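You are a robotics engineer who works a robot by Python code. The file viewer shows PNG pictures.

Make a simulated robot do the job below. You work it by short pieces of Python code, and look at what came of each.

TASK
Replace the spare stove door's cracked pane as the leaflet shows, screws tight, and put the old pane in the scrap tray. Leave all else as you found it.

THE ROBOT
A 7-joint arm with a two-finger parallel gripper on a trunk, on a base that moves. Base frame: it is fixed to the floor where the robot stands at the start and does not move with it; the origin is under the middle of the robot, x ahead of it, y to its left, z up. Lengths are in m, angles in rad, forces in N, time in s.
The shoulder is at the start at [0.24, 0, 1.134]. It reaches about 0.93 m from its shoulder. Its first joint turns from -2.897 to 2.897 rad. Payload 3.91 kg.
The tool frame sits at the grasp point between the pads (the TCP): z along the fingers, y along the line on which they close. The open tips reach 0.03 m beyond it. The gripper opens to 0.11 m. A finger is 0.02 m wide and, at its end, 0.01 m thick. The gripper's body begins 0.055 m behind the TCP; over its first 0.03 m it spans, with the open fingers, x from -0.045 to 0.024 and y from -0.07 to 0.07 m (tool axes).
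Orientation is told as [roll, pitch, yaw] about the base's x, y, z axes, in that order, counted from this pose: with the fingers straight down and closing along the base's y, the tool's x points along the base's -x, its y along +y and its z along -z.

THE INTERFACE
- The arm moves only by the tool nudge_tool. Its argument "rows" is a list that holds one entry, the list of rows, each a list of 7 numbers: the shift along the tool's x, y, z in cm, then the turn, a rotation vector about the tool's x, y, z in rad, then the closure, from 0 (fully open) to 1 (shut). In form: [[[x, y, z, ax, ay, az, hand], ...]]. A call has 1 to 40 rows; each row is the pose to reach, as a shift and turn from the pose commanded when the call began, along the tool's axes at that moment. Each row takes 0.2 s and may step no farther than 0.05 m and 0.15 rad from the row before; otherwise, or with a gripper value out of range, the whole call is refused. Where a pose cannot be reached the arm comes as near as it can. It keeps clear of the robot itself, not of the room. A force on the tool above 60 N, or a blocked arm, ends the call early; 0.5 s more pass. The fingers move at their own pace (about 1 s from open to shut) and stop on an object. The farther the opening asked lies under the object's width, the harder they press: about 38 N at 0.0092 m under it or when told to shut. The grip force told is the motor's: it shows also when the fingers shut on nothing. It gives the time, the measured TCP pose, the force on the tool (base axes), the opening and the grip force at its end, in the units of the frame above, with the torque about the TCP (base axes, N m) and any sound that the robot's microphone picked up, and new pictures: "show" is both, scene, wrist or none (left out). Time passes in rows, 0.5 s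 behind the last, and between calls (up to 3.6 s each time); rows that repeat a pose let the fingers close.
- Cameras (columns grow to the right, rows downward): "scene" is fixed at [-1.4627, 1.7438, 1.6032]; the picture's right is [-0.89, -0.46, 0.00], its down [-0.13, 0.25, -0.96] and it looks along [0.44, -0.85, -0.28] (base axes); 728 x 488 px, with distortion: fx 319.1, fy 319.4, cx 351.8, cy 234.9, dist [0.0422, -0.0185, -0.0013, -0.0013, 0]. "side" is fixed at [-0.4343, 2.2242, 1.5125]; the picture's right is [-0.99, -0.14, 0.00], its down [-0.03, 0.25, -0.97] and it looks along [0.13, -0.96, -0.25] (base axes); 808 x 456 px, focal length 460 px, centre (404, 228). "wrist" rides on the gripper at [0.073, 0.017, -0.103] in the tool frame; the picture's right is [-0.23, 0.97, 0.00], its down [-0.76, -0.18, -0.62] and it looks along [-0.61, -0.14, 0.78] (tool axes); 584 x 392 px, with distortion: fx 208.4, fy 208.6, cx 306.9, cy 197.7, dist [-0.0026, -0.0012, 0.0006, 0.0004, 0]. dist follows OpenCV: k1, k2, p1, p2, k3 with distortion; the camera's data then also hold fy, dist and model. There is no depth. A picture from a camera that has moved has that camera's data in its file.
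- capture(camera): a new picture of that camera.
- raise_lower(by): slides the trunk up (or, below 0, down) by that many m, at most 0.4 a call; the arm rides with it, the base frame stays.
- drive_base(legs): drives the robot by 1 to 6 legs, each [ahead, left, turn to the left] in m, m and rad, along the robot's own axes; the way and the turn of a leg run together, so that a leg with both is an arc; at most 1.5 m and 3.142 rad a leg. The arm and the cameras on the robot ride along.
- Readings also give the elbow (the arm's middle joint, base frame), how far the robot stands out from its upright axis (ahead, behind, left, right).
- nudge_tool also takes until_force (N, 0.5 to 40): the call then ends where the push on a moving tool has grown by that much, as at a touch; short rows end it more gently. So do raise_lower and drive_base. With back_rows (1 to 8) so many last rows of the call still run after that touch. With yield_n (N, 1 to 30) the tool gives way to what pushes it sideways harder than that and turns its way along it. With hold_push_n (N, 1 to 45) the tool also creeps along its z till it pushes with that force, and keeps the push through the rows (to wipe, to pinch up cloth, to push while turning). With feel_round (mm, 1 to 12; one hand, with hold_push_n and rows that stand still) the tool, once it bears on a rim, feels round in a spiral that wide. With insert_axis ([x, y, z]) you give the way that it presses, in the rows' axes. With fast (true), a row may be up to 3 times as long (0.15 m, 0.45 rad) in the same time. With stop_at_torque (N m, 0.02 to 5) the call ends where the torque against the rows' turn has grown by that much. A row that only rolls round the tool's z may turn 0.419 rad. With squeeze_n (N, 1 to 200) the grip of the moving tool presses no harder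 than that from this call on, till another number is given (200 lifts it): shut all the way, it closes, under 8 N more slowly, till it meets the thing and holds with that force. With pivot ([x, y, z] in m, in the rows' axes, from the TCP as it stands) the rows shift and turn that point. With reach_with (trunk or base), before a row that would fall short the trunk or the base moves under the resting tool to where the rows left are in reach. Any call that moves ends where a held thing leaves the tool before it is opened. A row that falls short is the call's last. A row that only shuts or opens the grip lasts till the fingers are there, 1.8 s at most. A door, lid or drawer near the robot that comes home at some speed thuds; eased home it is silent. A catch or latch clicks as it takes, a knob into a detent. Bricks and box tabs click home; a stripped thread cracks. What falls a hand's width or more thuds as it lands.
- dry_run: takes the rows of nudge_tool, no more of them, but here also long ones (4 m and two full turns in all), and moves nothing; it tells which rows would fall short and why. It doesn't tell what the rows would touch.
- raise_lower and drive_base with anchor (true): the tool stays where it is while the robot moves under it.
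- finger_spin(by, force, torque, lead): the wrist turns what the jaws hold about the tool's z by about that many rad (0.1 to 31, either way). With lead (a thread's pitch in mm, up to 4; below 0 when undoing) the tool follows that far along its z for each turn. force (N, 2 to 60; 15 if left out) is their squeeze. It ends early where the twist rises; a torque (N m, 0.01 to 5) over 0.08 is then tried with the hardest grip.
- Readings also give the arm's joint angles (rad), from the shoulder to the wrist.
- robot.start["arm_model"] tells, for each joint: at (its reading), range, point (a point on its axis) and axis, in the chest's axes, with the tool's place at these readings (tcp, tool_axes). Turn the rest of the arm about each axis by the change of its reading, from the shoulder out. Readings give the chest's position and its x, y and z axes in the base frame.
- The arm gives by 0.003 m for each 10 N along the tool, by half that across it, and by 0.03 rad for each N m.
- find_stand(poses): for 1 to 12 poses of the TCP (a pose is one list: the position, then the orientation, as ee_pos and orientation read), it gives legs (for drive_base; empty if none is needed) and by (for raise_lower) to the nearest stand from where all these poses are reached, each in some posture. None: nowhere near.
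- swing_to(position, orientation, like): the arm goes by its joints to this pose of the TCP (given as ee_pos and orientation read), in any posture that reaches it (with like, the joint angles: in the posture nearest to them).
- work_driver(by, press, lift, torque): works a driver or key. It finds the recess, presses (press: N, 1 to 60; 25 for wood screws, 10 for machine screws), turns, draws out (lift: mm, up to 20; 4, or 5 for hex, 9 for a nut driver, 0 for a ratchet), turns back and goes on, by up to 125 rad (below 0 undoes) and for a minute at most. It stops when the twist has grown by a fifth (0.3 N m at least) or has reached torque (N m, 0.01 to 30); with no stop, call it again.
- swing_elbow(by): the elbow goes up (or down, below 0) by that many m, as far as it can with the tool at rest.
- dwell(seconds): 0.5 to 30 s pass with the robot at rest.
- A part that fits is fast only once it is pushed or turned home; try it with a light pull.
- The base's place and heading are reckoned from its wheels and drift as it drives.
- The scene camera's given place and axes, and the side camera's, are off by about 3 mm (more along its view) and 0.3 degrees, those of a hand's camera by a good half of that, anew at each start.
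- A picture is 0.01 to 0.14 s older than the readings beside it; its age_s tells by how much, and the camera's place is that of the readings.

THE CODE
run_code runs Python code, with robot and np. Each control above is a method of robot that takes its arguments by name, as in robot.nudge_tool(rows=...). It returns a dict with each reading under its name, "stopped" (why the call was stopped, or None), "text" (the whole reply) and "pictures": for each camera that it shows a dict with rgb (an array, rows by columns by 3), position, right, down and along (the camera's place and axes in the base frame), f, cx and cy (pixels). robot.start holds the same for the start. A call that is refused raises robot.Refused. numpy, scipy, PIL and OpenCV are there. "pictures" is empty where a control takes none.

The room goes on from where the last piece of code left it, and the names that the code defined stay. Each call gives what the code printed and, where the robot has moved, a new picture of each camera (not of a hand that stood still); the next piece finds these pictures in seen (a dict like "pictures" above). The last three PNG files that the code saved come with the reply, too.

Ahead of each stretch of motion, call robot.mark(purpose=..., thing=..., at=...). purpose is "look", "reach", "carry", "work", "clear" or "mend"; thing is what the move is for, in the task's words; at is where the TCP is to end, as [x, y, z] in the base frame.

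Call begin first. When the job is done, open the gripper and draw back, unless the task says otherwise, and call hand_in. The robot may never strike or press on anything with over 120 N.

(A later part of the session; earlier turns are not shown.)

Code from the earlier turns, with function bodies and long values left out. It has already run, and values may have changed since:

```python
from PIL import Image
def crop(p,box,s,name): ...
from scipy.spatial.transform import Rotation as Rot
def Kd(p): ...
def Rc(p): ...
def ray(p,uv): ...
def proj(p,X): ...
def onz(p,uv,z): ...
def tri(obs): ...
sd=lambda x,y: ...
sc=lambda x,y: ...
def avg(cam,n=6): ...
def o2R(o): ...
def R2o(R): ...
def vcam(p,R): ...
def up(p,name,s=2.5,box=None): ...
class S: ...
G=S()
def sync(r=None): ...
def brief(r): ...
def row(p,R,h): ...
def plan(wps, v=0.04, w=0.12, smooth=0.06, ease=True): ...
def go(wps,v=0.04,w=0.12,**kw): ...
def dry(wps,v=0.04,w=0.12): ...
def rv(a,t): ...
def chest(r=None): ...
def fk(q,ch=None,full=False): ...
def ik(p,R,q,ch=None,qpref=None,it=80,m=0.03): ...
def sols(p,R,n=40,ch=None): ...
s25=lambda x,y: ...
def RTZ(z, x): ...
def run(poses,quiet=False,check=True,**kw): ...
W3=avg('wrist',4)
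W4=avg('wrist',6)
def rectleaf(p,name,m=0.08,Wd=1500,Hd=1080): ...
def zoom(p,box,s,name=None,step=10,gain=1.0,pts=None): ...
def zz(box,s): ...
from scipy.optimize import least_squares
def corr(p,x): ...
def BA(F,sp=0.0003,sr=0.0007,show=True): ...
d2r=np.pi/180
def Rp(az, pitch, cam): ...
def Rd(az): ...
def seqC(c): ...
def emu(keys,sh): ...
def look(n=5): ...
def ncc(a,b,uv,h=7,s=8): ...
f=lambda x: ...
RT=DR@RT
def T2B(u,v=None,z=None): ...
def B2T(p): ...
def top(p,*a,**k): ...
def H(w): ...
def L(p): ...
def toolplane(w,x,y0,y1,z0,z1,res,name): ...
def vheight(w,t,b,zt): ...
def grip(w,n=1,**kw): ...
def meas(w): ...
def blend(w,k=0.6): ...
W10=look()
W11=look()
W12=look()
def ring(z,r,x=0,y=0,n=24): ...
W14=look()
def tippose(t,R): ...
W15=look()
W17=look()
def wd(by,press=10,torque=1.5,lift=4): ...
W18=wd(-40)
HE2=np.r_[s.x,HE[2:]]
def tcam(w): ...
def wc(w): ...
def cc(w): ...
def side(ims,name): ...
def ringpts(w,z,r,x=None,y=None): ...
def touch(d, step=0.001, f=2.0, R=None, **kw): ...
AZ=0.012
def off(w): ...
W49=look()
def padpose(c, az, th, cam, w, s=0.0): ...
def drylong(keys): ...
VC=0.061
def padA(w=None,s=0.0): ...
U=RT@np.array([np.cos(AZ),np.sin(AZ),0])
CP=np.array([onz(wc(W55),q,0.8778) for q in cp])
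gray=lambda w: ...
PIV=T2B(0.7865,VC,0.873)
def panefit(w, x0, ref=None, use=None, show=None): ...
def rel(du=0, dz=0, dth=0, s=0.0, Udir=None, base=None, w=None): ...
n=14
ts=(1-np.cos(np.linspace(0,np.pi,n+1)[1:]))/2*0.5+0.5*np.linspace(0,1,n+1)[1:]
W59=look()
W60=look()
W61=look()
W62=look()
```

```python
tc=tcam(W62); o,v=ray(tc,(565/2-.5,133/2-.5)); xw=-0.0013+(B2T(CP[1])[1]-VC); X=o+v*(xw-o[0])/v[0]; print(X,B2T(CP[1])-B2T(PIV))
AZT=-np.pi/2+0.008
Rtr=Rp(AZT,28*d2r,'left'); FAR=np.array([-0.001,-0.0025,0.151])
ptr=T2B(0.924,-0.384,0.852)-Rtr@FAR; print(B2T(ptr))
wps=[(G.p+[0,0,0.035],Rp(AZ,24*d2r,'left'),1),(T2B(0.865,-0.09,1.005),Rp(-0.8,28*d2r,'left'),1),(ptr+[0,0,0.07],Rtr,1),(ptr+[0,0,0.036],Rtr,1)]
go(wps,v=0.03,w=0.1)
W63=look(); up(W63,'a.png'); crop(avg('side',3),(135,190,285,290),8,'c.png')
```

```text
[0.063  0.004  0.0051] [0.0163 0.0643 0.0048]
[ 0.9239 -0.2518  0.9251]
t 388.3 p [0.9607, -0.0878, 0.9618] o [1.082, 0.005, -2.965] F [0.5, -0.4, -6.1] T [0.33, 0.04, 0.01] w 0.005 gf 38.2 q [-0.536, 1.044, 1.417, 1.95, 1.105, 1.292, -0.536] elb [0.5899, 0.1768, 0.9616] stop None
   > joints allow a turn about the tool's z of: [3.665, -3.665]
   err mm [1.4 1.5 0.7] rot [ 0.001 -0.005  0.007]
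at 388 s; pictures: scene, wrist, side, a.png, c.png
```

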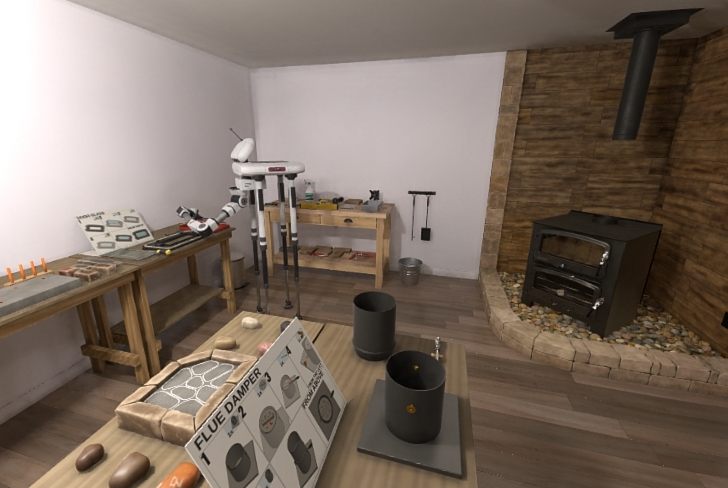

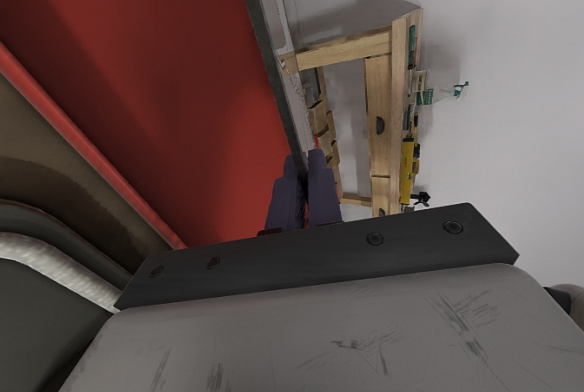

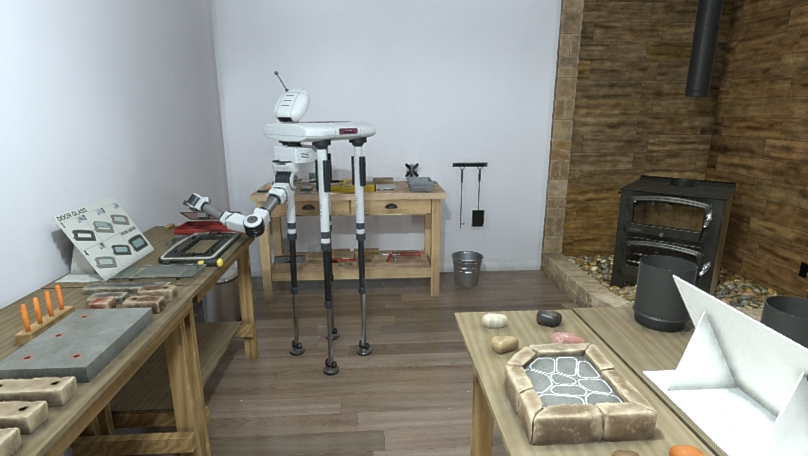

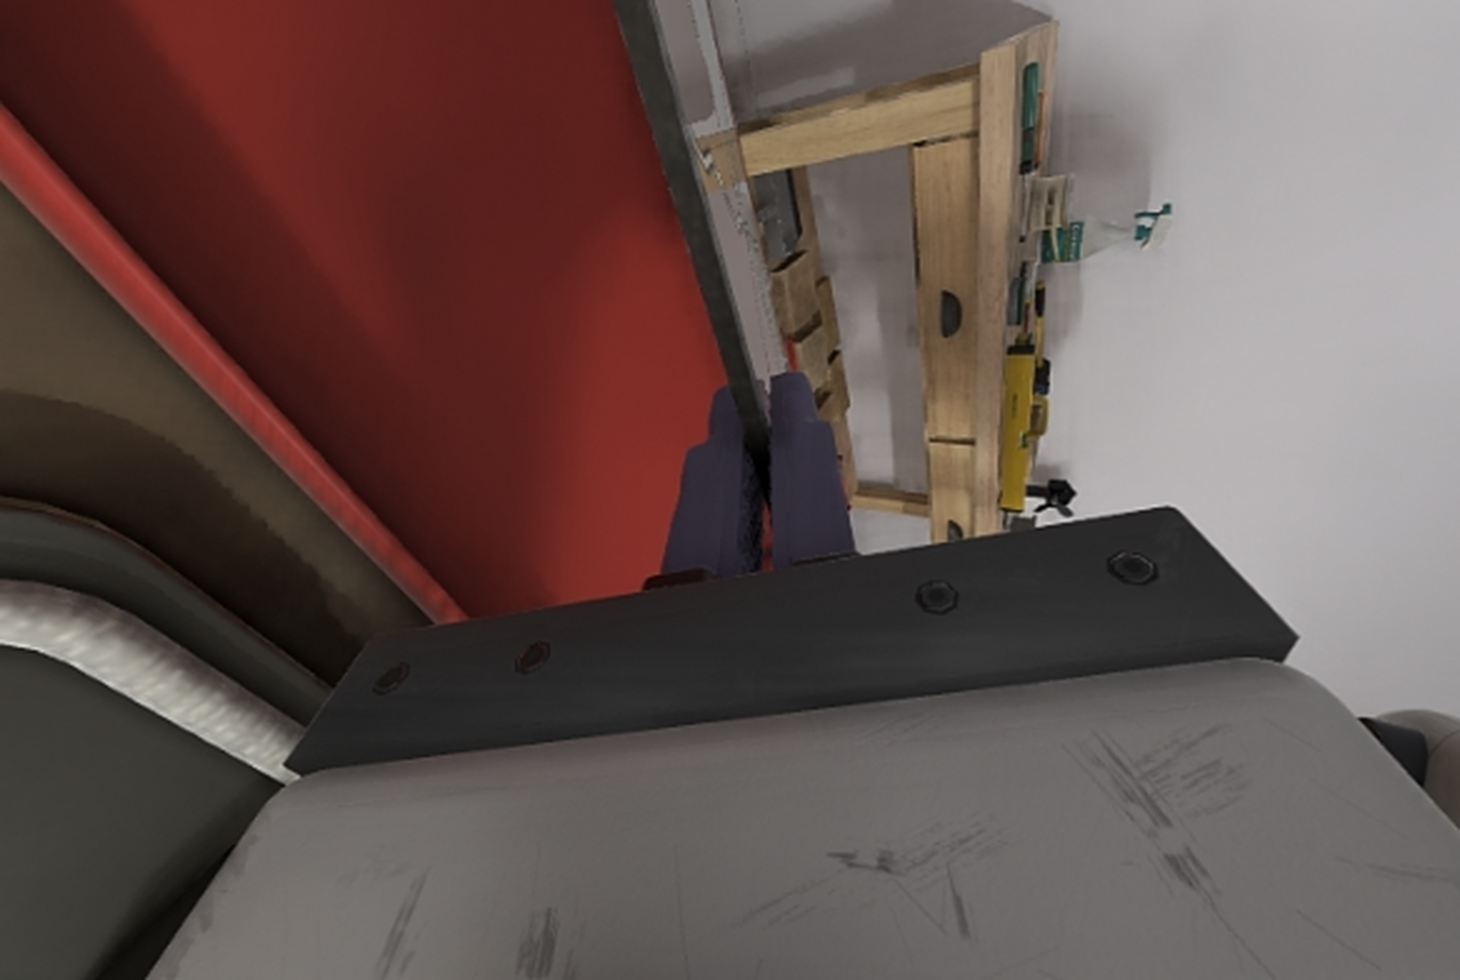

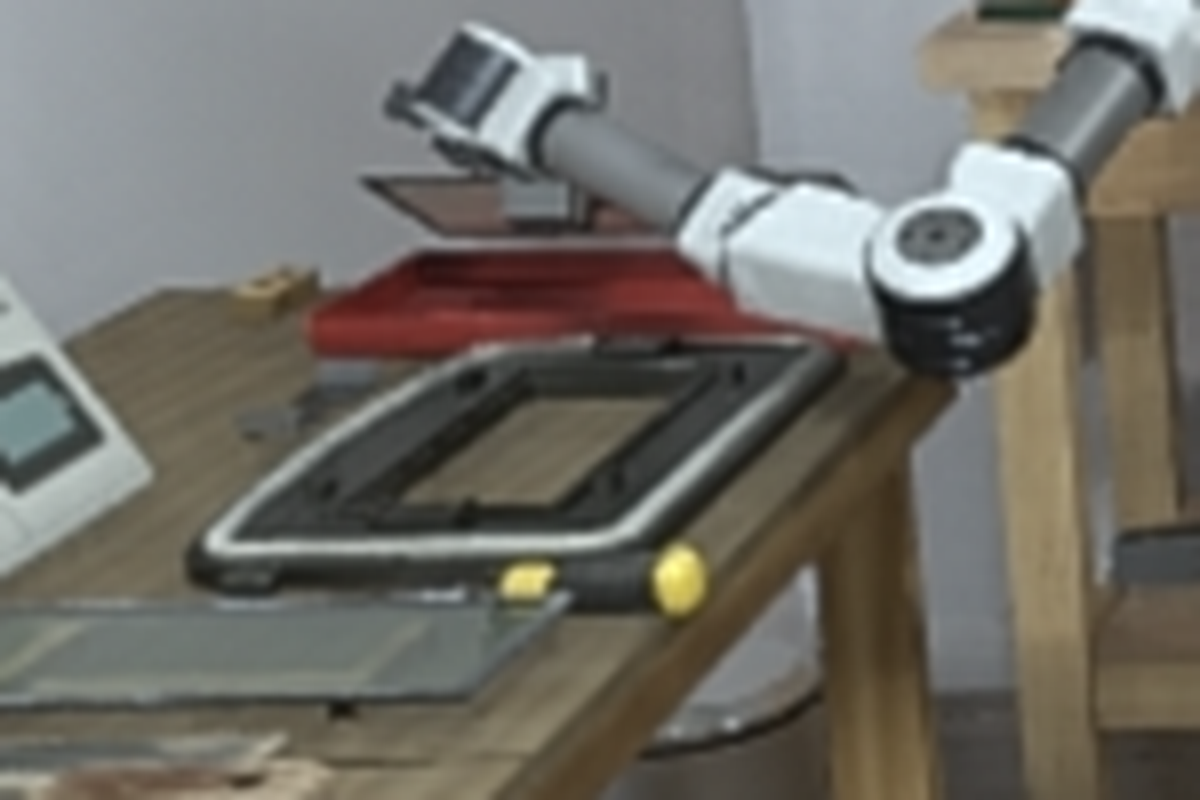

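```python
o,v=ray(tcam(W63),(296.7,170.7)); print(o+v*(0.01-o[0])/v[0])
G.p+=0.6*(meas(W63)[0]-G.p)
run(plan([(ptr+[0,0,0.010]+RT@np.array([0,0.002,0]),None,1)],v=0.005),until_force=3,quiet=True)
assert not G.r['stopped'], G.r['text']
W64=touch([0,0,-0.018],step=0.0015,f=2.5)
up(W64,'a.png',2); crop(avg('side',3),(135,190,285,290),8,'c.png')
```

```text
[ 0.01   -0.0035  0.0049]
t 393.0 p [0.9588, -0.0854, 0.9239] o [1.094, -0.001, -2.972] F [-0.9, -0.7, -5.4] T [0.22, 0.0, -0.05] w 0.005 gf 37.5 q [-0.56, 0.995, 1.48, 1.913, 1.134, 1.297, -0.459] elb [0.5823, 0.1685, 0.9462] stop stopped in row 11: the force on the tool changed by as much as was asked; the commanded pose now lies on the row's line, as far along as the tool got
   > joints allow a turn about the tool's z of: [3.491, -3.84]
   > stopped in row 11: the force on the tool changed by as much as was asked; the commanded pose now lies on the row's line, as far along as the tool got
   err mm [0. 0. 0.] rot [0. 0. 0.]
   at [ 0.9243 -0.2487  0.924 ]
at 393 s; pictures: scene, wrist, side, a.png, c.png
```

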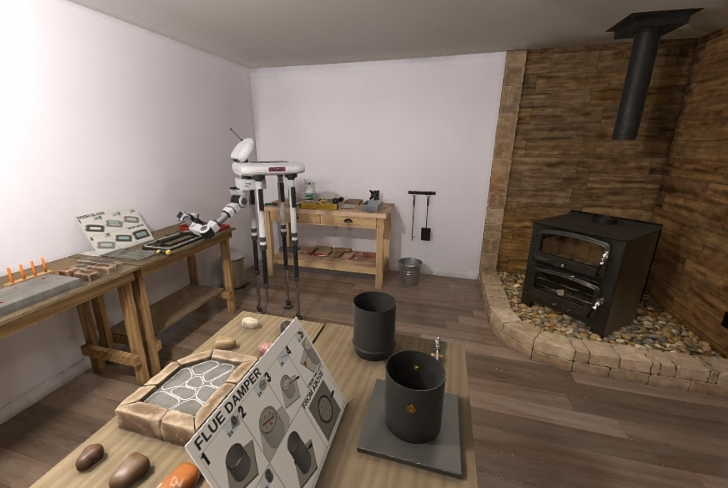

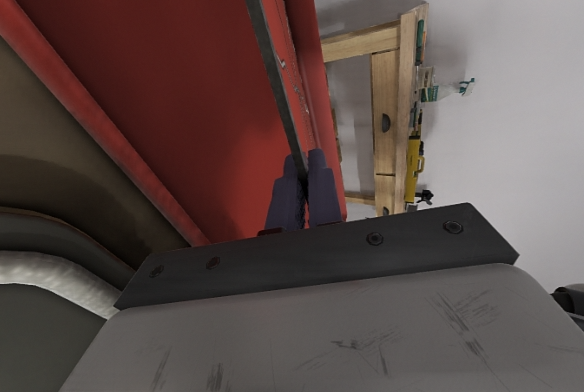

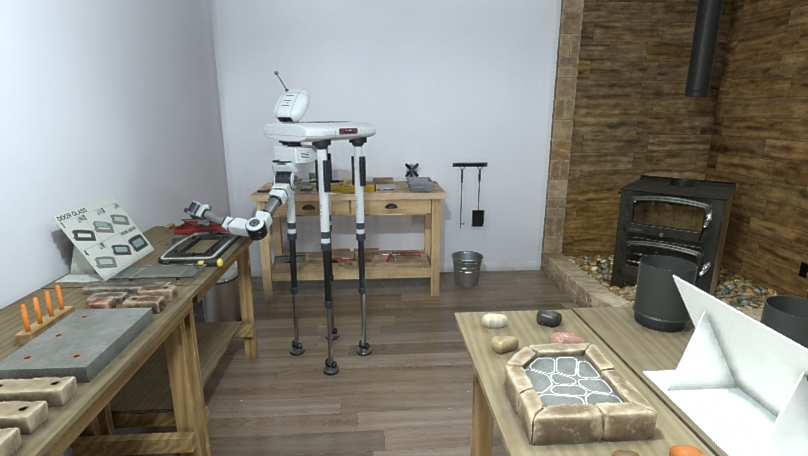

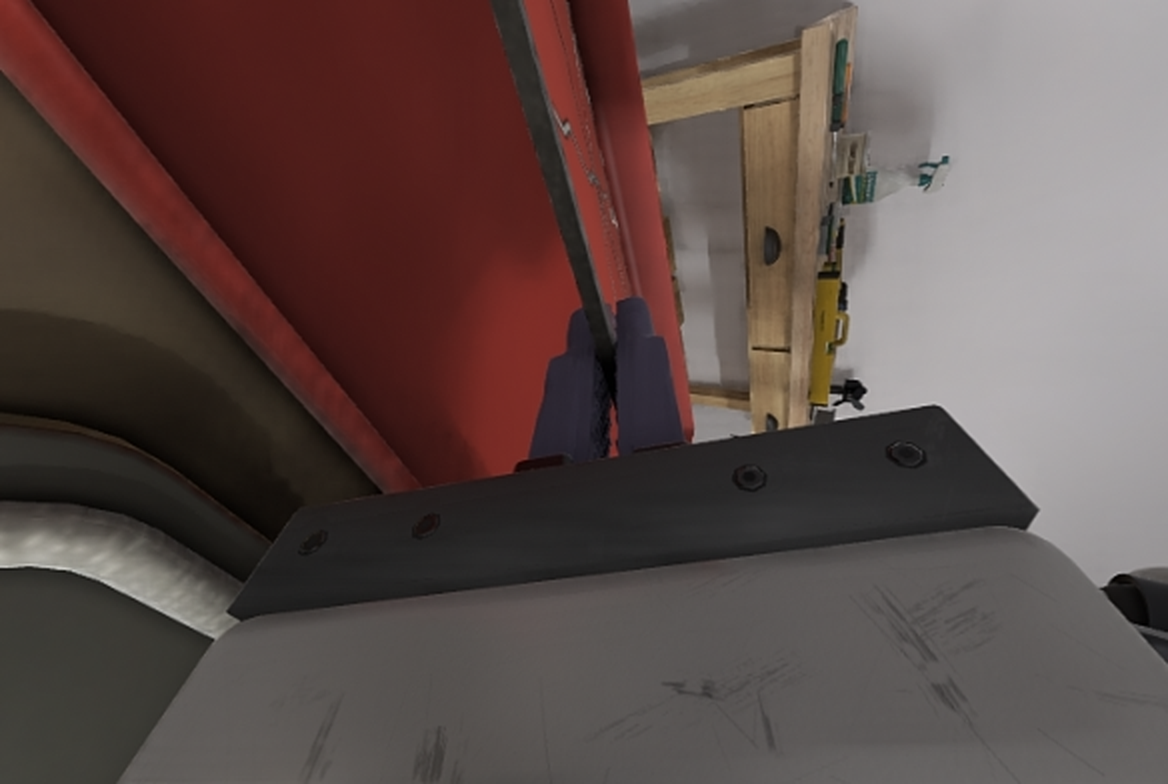

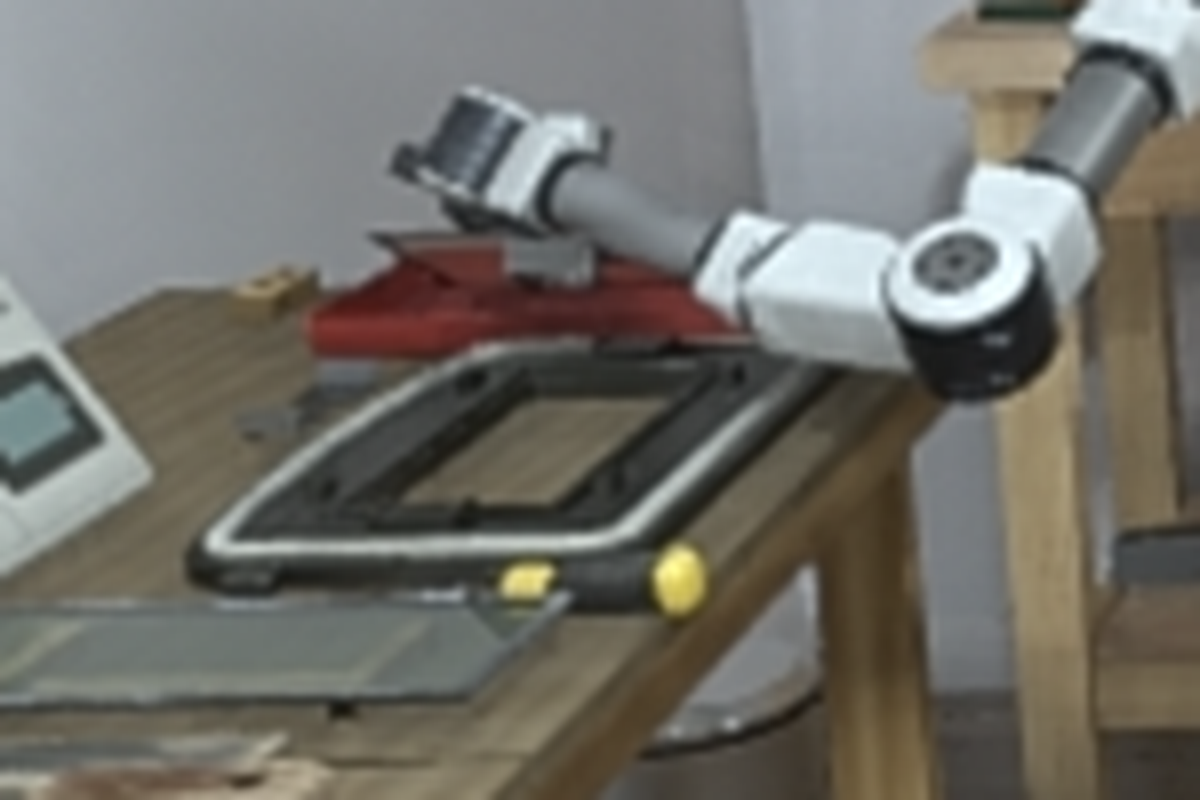

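```python
UT=RT@np.array([np.cos(AZT),np.sin(AZT),0])
grip(0.06,1)
W65=look(); A=padA(W65); print(A)
def track(keys,step=0.003,dstep=3.5,**kw):
    # keys: (du,dz,dth) from the present pose, about the lower fingertip
    K=np.vstack([[0,0,0],keys]); Ls=np.r_[0,np.cumsum([max(np.hypot(*(b-a)[:2])/step,abs(b[2]-a[2])/dstep) for a,b in zip(K[:-1],K[1:])])]
    n=int(np.ceil(Ls[-1]))+1; wt=np.ones(n); wt[0]=wt[-1]=0.5; ss=np.cumsum(wt)/wt.sum()*Ls[-1]
    return [rel(*[np.interp(x,Ls,K[:,j]) for j in range(3)],**kw) for x in ss]
run(track([(0.247+A[1],0.858-A[2],32)],Udir=UT),until_force=8)
W66=look(); print(padA(W66)); up(W65,'a.png',2); up(W66,'b.png',2)
```

```text
t 393.9 p [0.9593, -0.0881, 0.9237] o [1.085, -0.002, -2.974] F [-0.8, -0.3, -2.8] T [-0.05, -0.03, 0.02] w 0.0599 gf 1.1 q [-0.555, 1.0, 1.482, 1.913, 1.138, 1.295, -0.464] elb [0.5857, 0.1708, 0.9484] stop None
   > mean force: [0.12, -0.26, -3.23]
   > joints allow a turn about the tool's z of: [3.491, -3.84]
   err mm [ 0.3 -0.8 -0.3] rot [-0.003  0.001 -0.002]
[ 0.9239 -0.263   0.8834]
t 396.9 p [0.9606, -0.0944, 0.899] o [0.526, -0.002, -2.972] F [1.4, -2.2, 1.3] T [-0.07, -0.04, -0.02] w 0.0591 gf 0.0 q [-0.401, 1.302, 1.569, 2.03, 1.452, 1.304, -0.801] elb [0.6413, 0.197, 1.0431] stop None
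   > joints allow a turn about the tool's z of: [3.665, -2.793]
   err mm [ 0.4  0.1 -0. ] rot [-0.003  0.002  0.   ]
[ 0.924  -0.2474  0.8587]
at 397 s; pictures: scene, wrist, side, a.png, b.png
```

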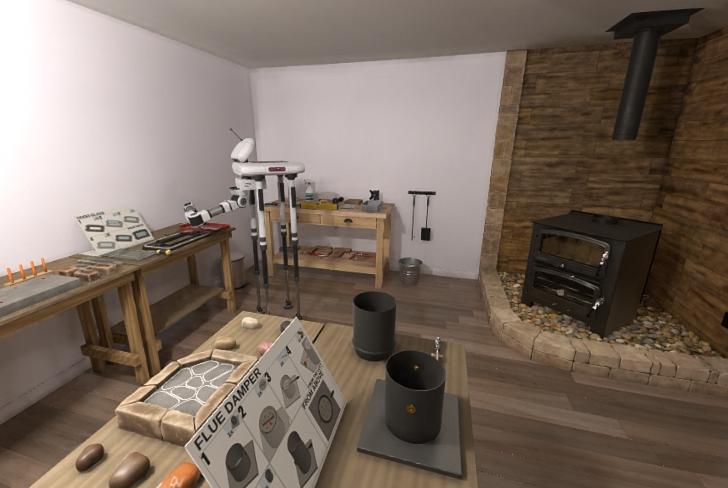

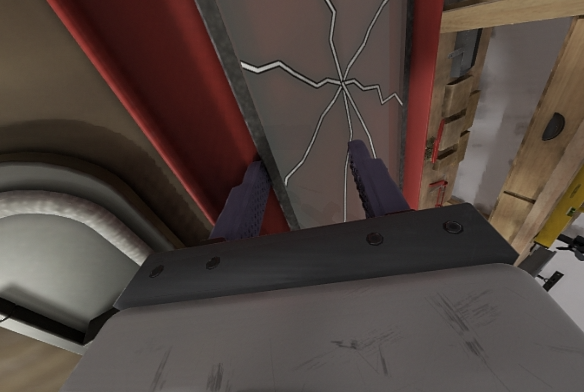

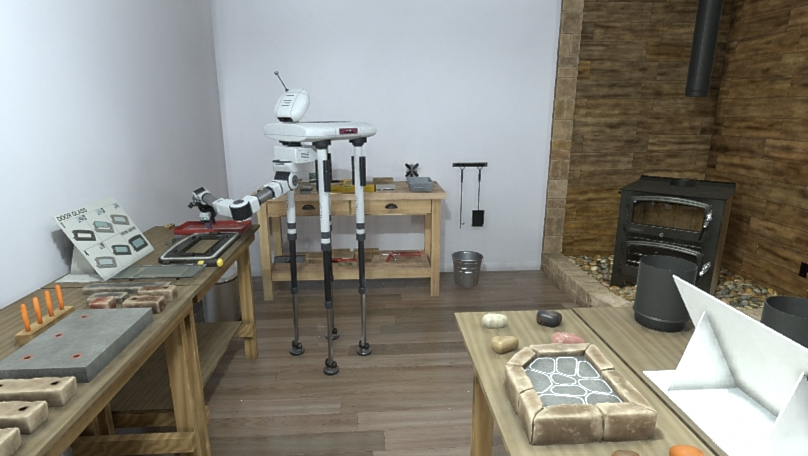

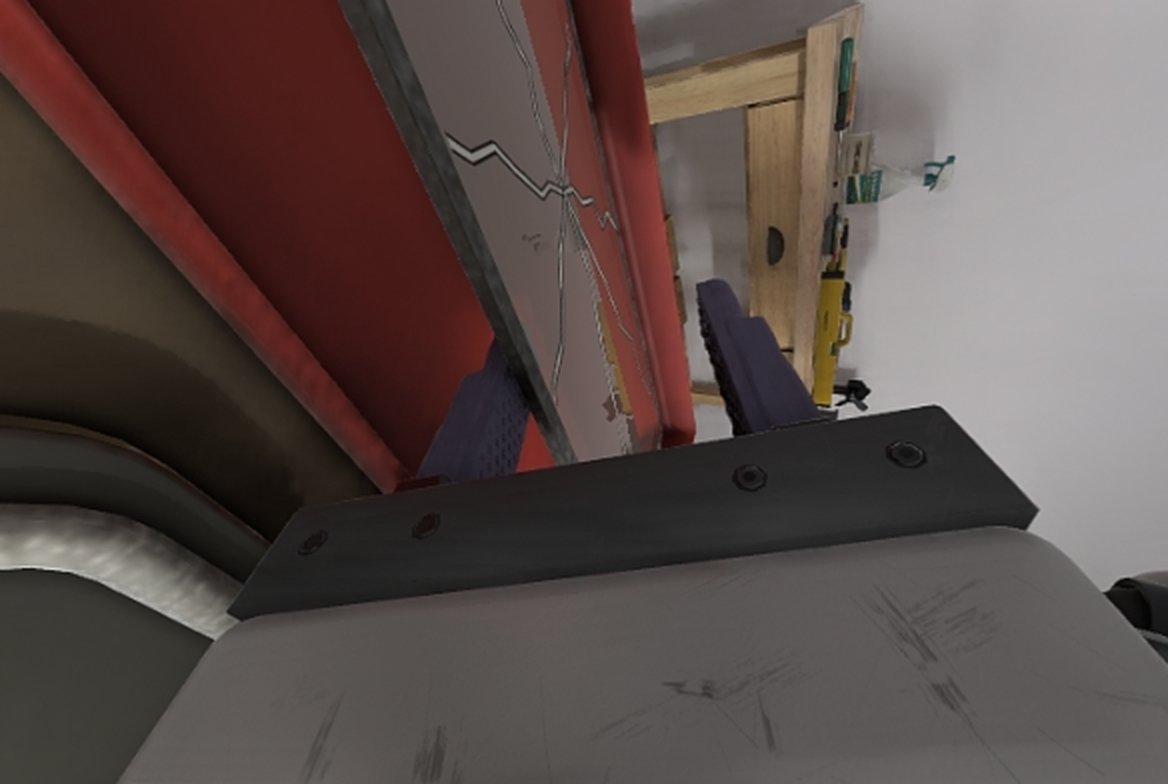

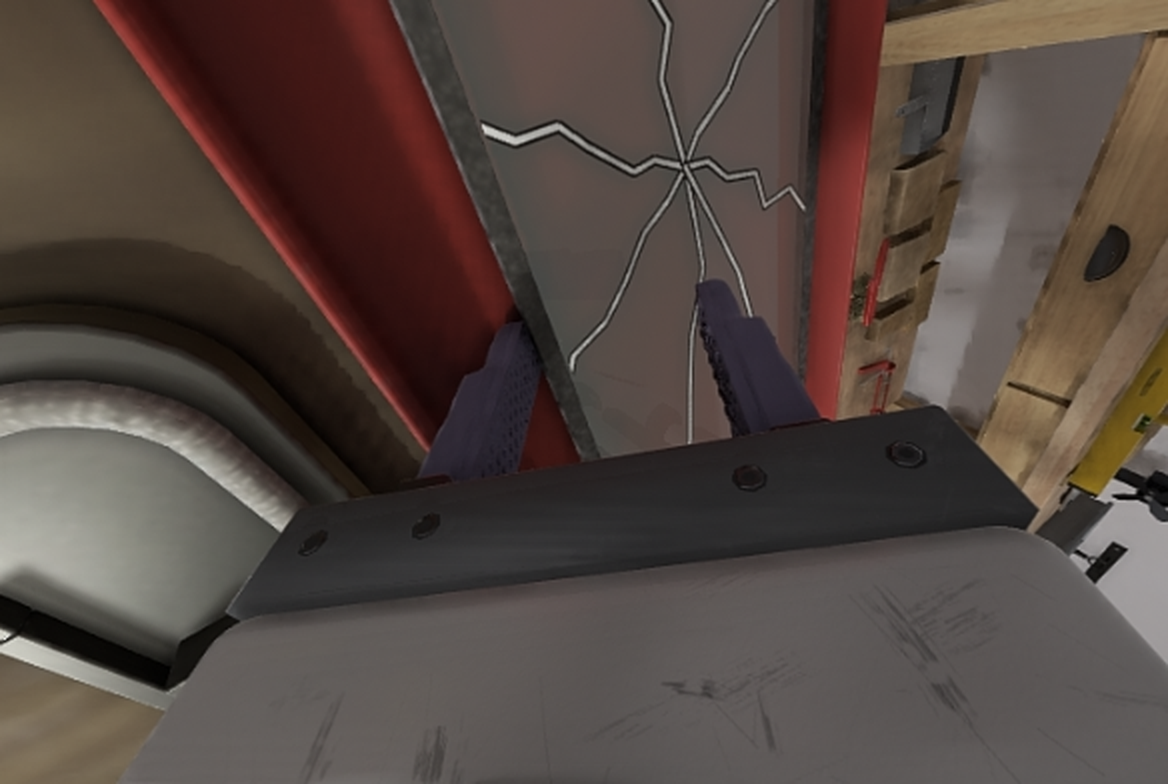

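```python
def guess(c,az,tilt): return np.r_[np.array(c)-B2T(PIV),(Rot.from_euler('z',az-AZ)*Rot.from_euler('y',tilt*d2r)).as_rotvec()]
def rep(x):
    M=Rot.from_rotvec(x[3:]).as_matrix(); c=B2T(PIV)+x[:3]
    print('corners',[(c+M@np.array([a+(-b)*AZ,b+a*AZ,0])).round(4) for a in (0,0.15) for b in (-0.16,0.16)])
x=panefit(W66,guess((0.923,-0.246,0.859),AZT,2.5)); rep(x)
run(track([(-0.007,0.0003,6),(-0.012,0.005,10)],Udir=UT,step=0.002),until_force=8)
W67=look(); print(padA(W67)); x=panefit(W67,guess((0.923,-0.246,0.853),AZT,0)); rep(x); up(W67,'a.png',2)
```

```text
pane shift mm [ 139.1 -307.   -30.3] rot deg [  9.21 -13.53 -89.98] res 4.12 14 edge in tool [  1.6 -38.7  43.1] half width 29.55
corners [array([ 0.7706, -0.2475,  0.8028]), array([ 1.0805, -0.2446,  0.8826]), array([ 0.7701, -0.3973,  0.8102]), array([ 1.08  , -0.3944,  0.89  ])]
t 399.4 p [0.9601, -0.0895, 0.9001] o [0.35, -0.005, -2.97] F [-0.2, 0.8, 0.3] T [0.02, 0.0, -0.02] w 0.0597 gf 0.1 q [-0.34, 1.398, 1.588, 2.044, 1.511, 1.36, -0.901] elb [0.6608, 0.1993, 1.0758] stop None
   > joints allow a turn about the tool's z of: [3.84, -2.094]
   err mm [ 0.7  0.  -1.4] rot [-0.002  0.005  0.002]
[ 0.9237 -0.2348  0.8617]
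pane shift mm [ 135.3 -308.4  -17.7] rot deg [ 13.05   5.98 -90.98] res 1.06 12 edge in tool [ -2.  -20.2  40.3] half width 29.85
corners [array([ 0.7623, -0.2441,  0.8429]), array([ 1.0813, -0.2507,  0.8677]), array([ 0.7618, -0.3908,  0.8115]), array([ 1.0807, -0.3974,  0.8364])]
at 399 s; pictures: scene, wrist, side, a.png
```

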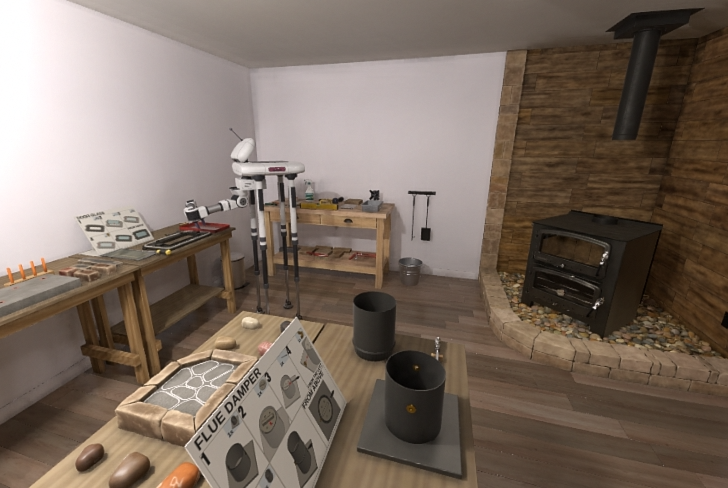

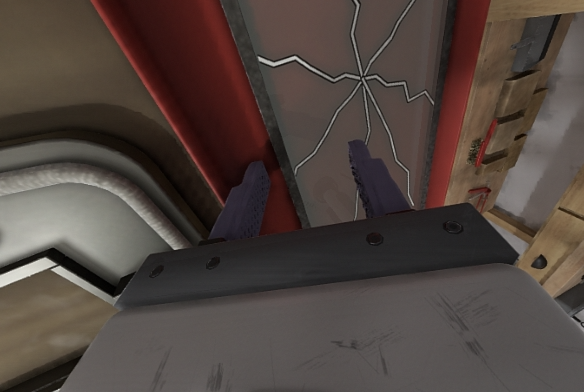

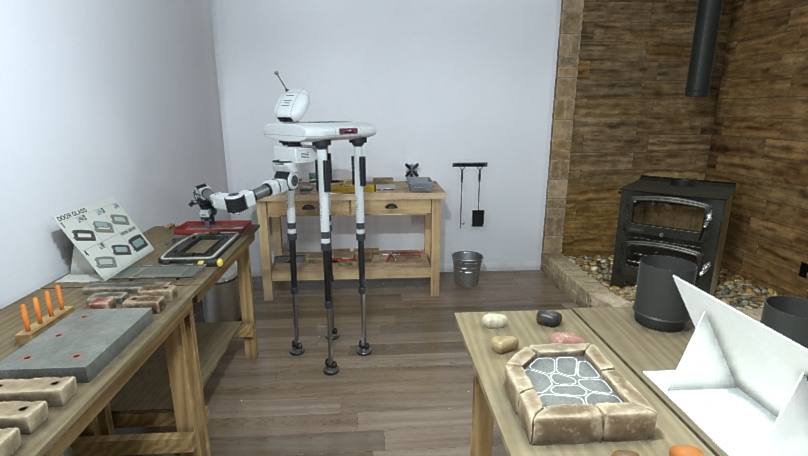

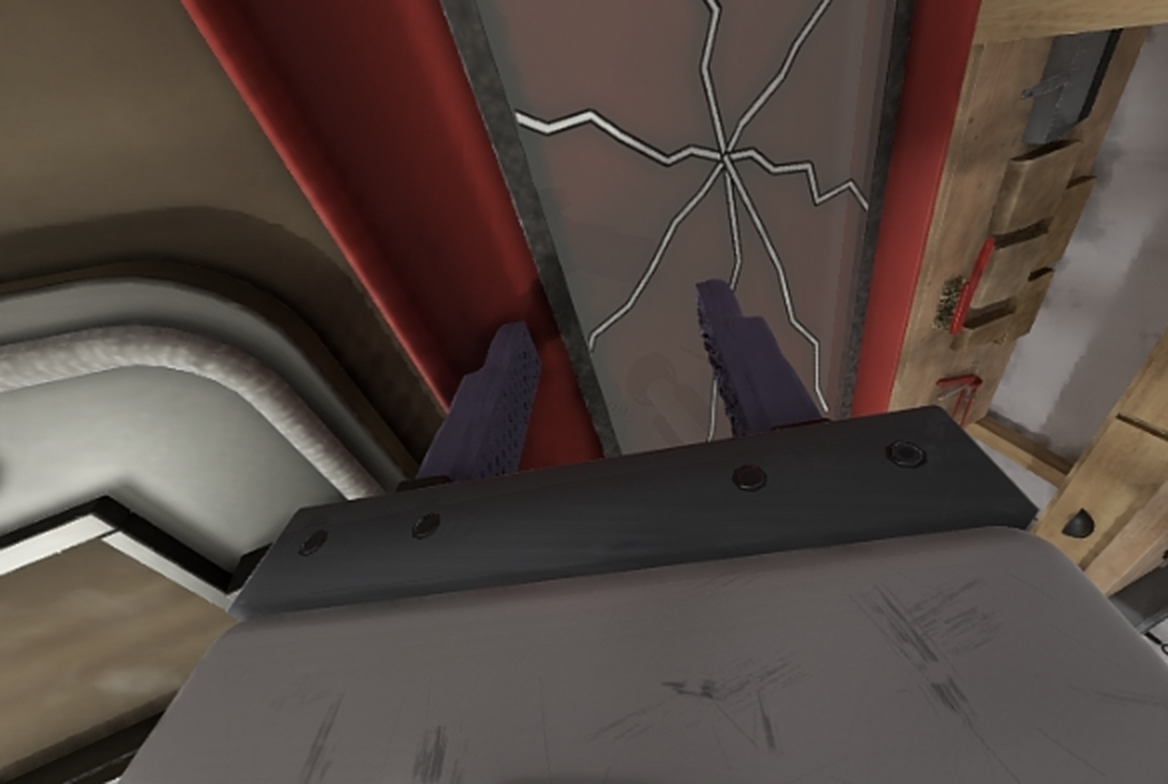

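```python
q=np.array([(725,157),(548,129),(591,116),(668,161),(692,150),(752,153),(776,171),(810,166),(818,202),(851,185),(593,340),(630,306)])/2-.5
f=lambda x:(CP[:12]-PIV)@Rot.from_rotvec(RT@x[3:]).as_matrix().T+PIV+RT@x[:3]
s=least_squares(lambda x:(proj(wc(W67),f(x))-q).ravel(),guess((0.923,-0.246,0.853),AZT,0)); rep(s.x); print(np.abs(s.fun).mean())
blend(W67)
AZN=np.pi/2+0.014
kN=padpose((0.893,0.352,0.895),AZN,28,'right',0.08)
robot.mark(purpose="reach",thing="new pane",at=L(kN[0]))
go([(G.p+[0,0,0.05],None,None),(T2B(0.89,0.06,0.975),Rd(AZ),H(0.08))])
W68=look(8); blend(W68); up(W68,'a.png')
w=wc(W68); w['rgb']=np.clip(255*(w['rgb']/255.)**(1/1.6),0,255).astype(np.uint8)
top(w,0.873,0.76,0.96,-0.15,0.27,0.00027,'b.png',0.01)
```

```text
corners [array([ 0.7616, -0.2475,  0.8526]), array([ 1.0816, -0.244 ,  0.8516]), array([ 0.7632, -0.3975,  0.8531]), array([ 1.0832, -0.394 ,  0.8521])]
0.2977802916092589
t 402.0 p [0.8758, 0.214, 0.9751] o [-0.001, 0.001, -2.971] F [0.1, -0.4, 0.5] T [-0.01, -0.01, 0.01] w 0.0796 gf 0.1 q [-0.756, 1.6, 1.492, 1.848, 1.522, 1.635, -0.311] elb [0.5158, 0.2249, 1.1555] stop None
   > joints allow a turn about the tool's z of: [3.316, -2.618]
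   err mm [0.1 0.9 0.1] rot [ 0.001 -0.001 -0.003]
at 402 s; pictures: scene, wrist, side, a.png, b.png
```

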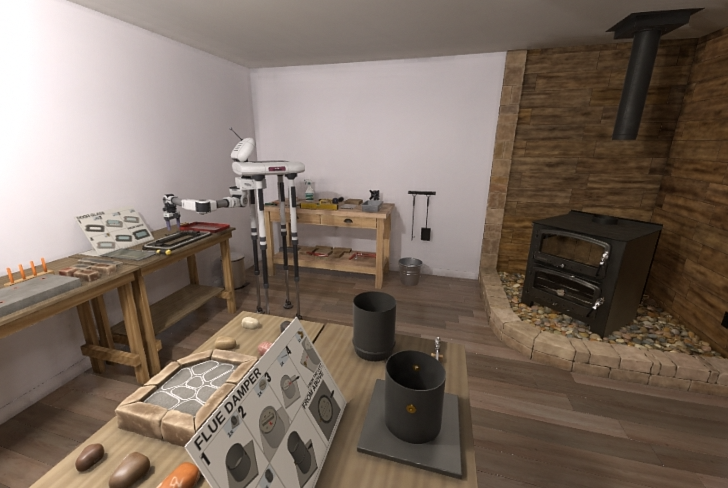

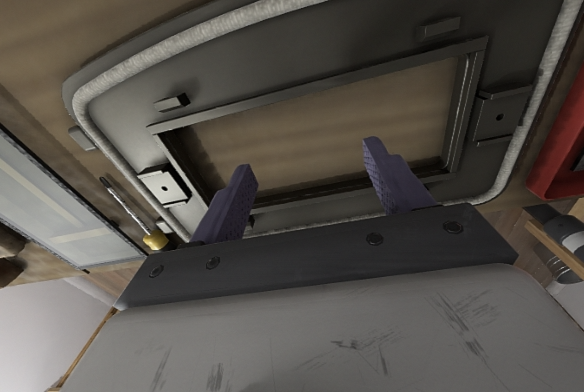

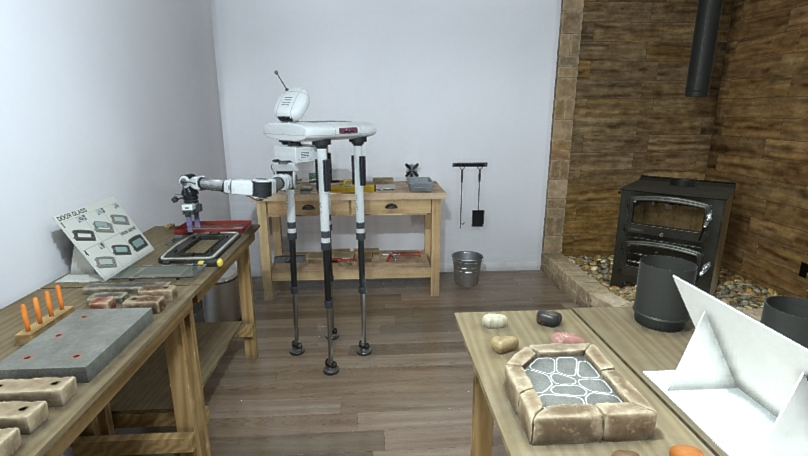

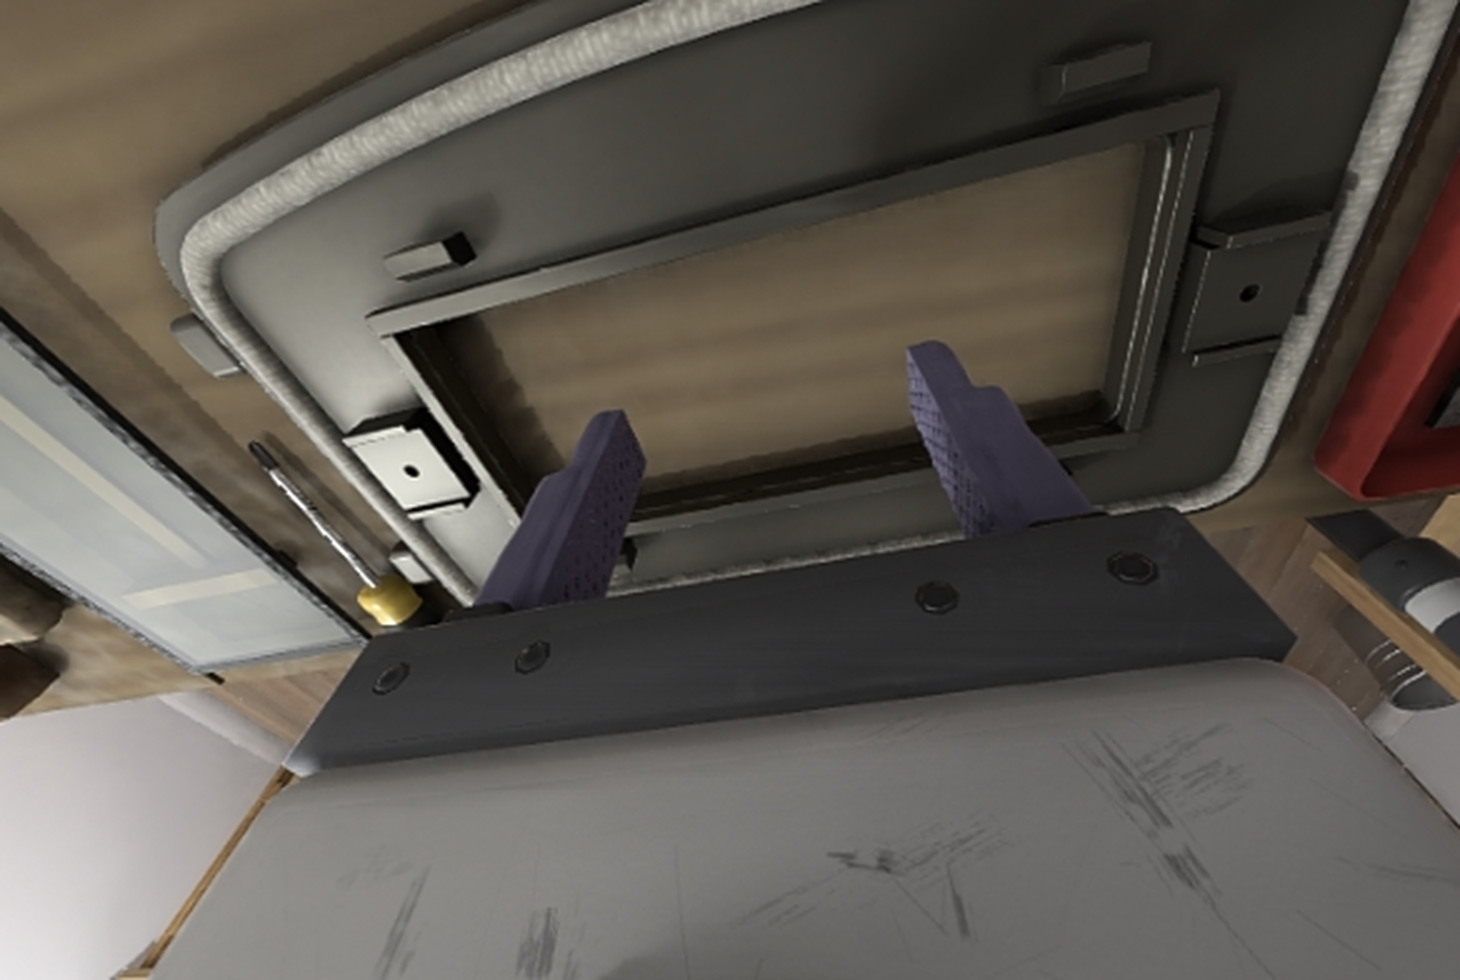

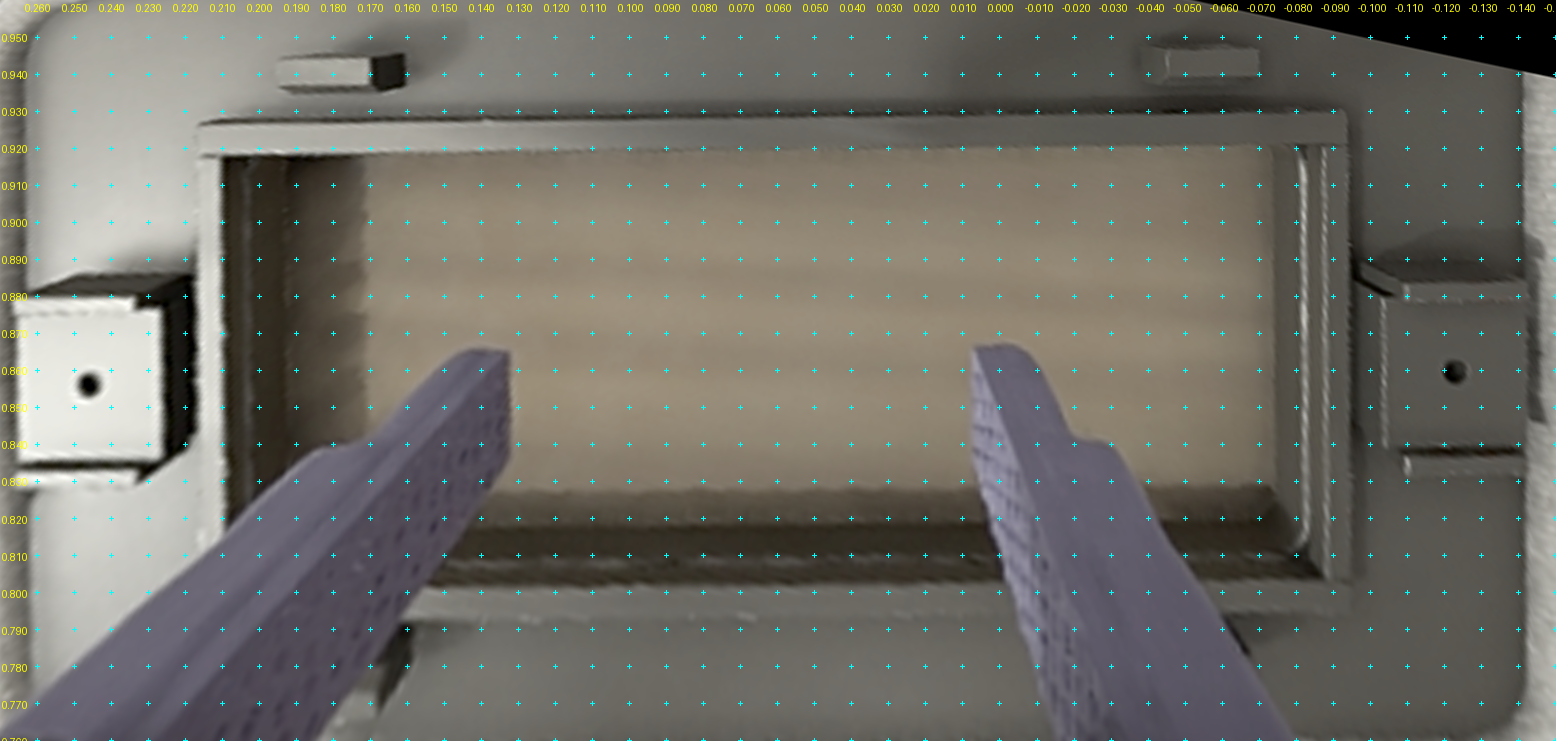

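```python
def topg(w,z,*a,g=1.4,**k):
    q=wc(w) if 'r' in w else corr(w,HE2); q['rgb']=np.clip(255*(w['rgb']/255.)**(1/g),0,255).astype(np.uint8); return top(q,z,*a,**k)
zn=0.8695
def stack(ims,name):
    im=Image.new('RGB',(max(i.width for i in ims),sum(i.height for i in ims))); y=0
    for i in ims: im.paste(i,(0,y)); y+=i.height
    im.save(name)
stack([topg(w,zn,0.715,0.755,0.34,0.54,0.00014,None,0.01) for w in (W10,W11,W12,W14)],'a.png')
stack([topg(w,zn,1.025,1.065,0.34,0.54,0.00014,None,0.01) for w in (W4,W17,W18,W3)],'b.png')
side([topg(w,zn,0.72,1.06,0.32,0.40,0.0003,None,0.01) for w in (W49,W15,W68,W17,W3)],'c.png')
```

```text
at 402 s; pictures: a.png, b.png, c.png
```

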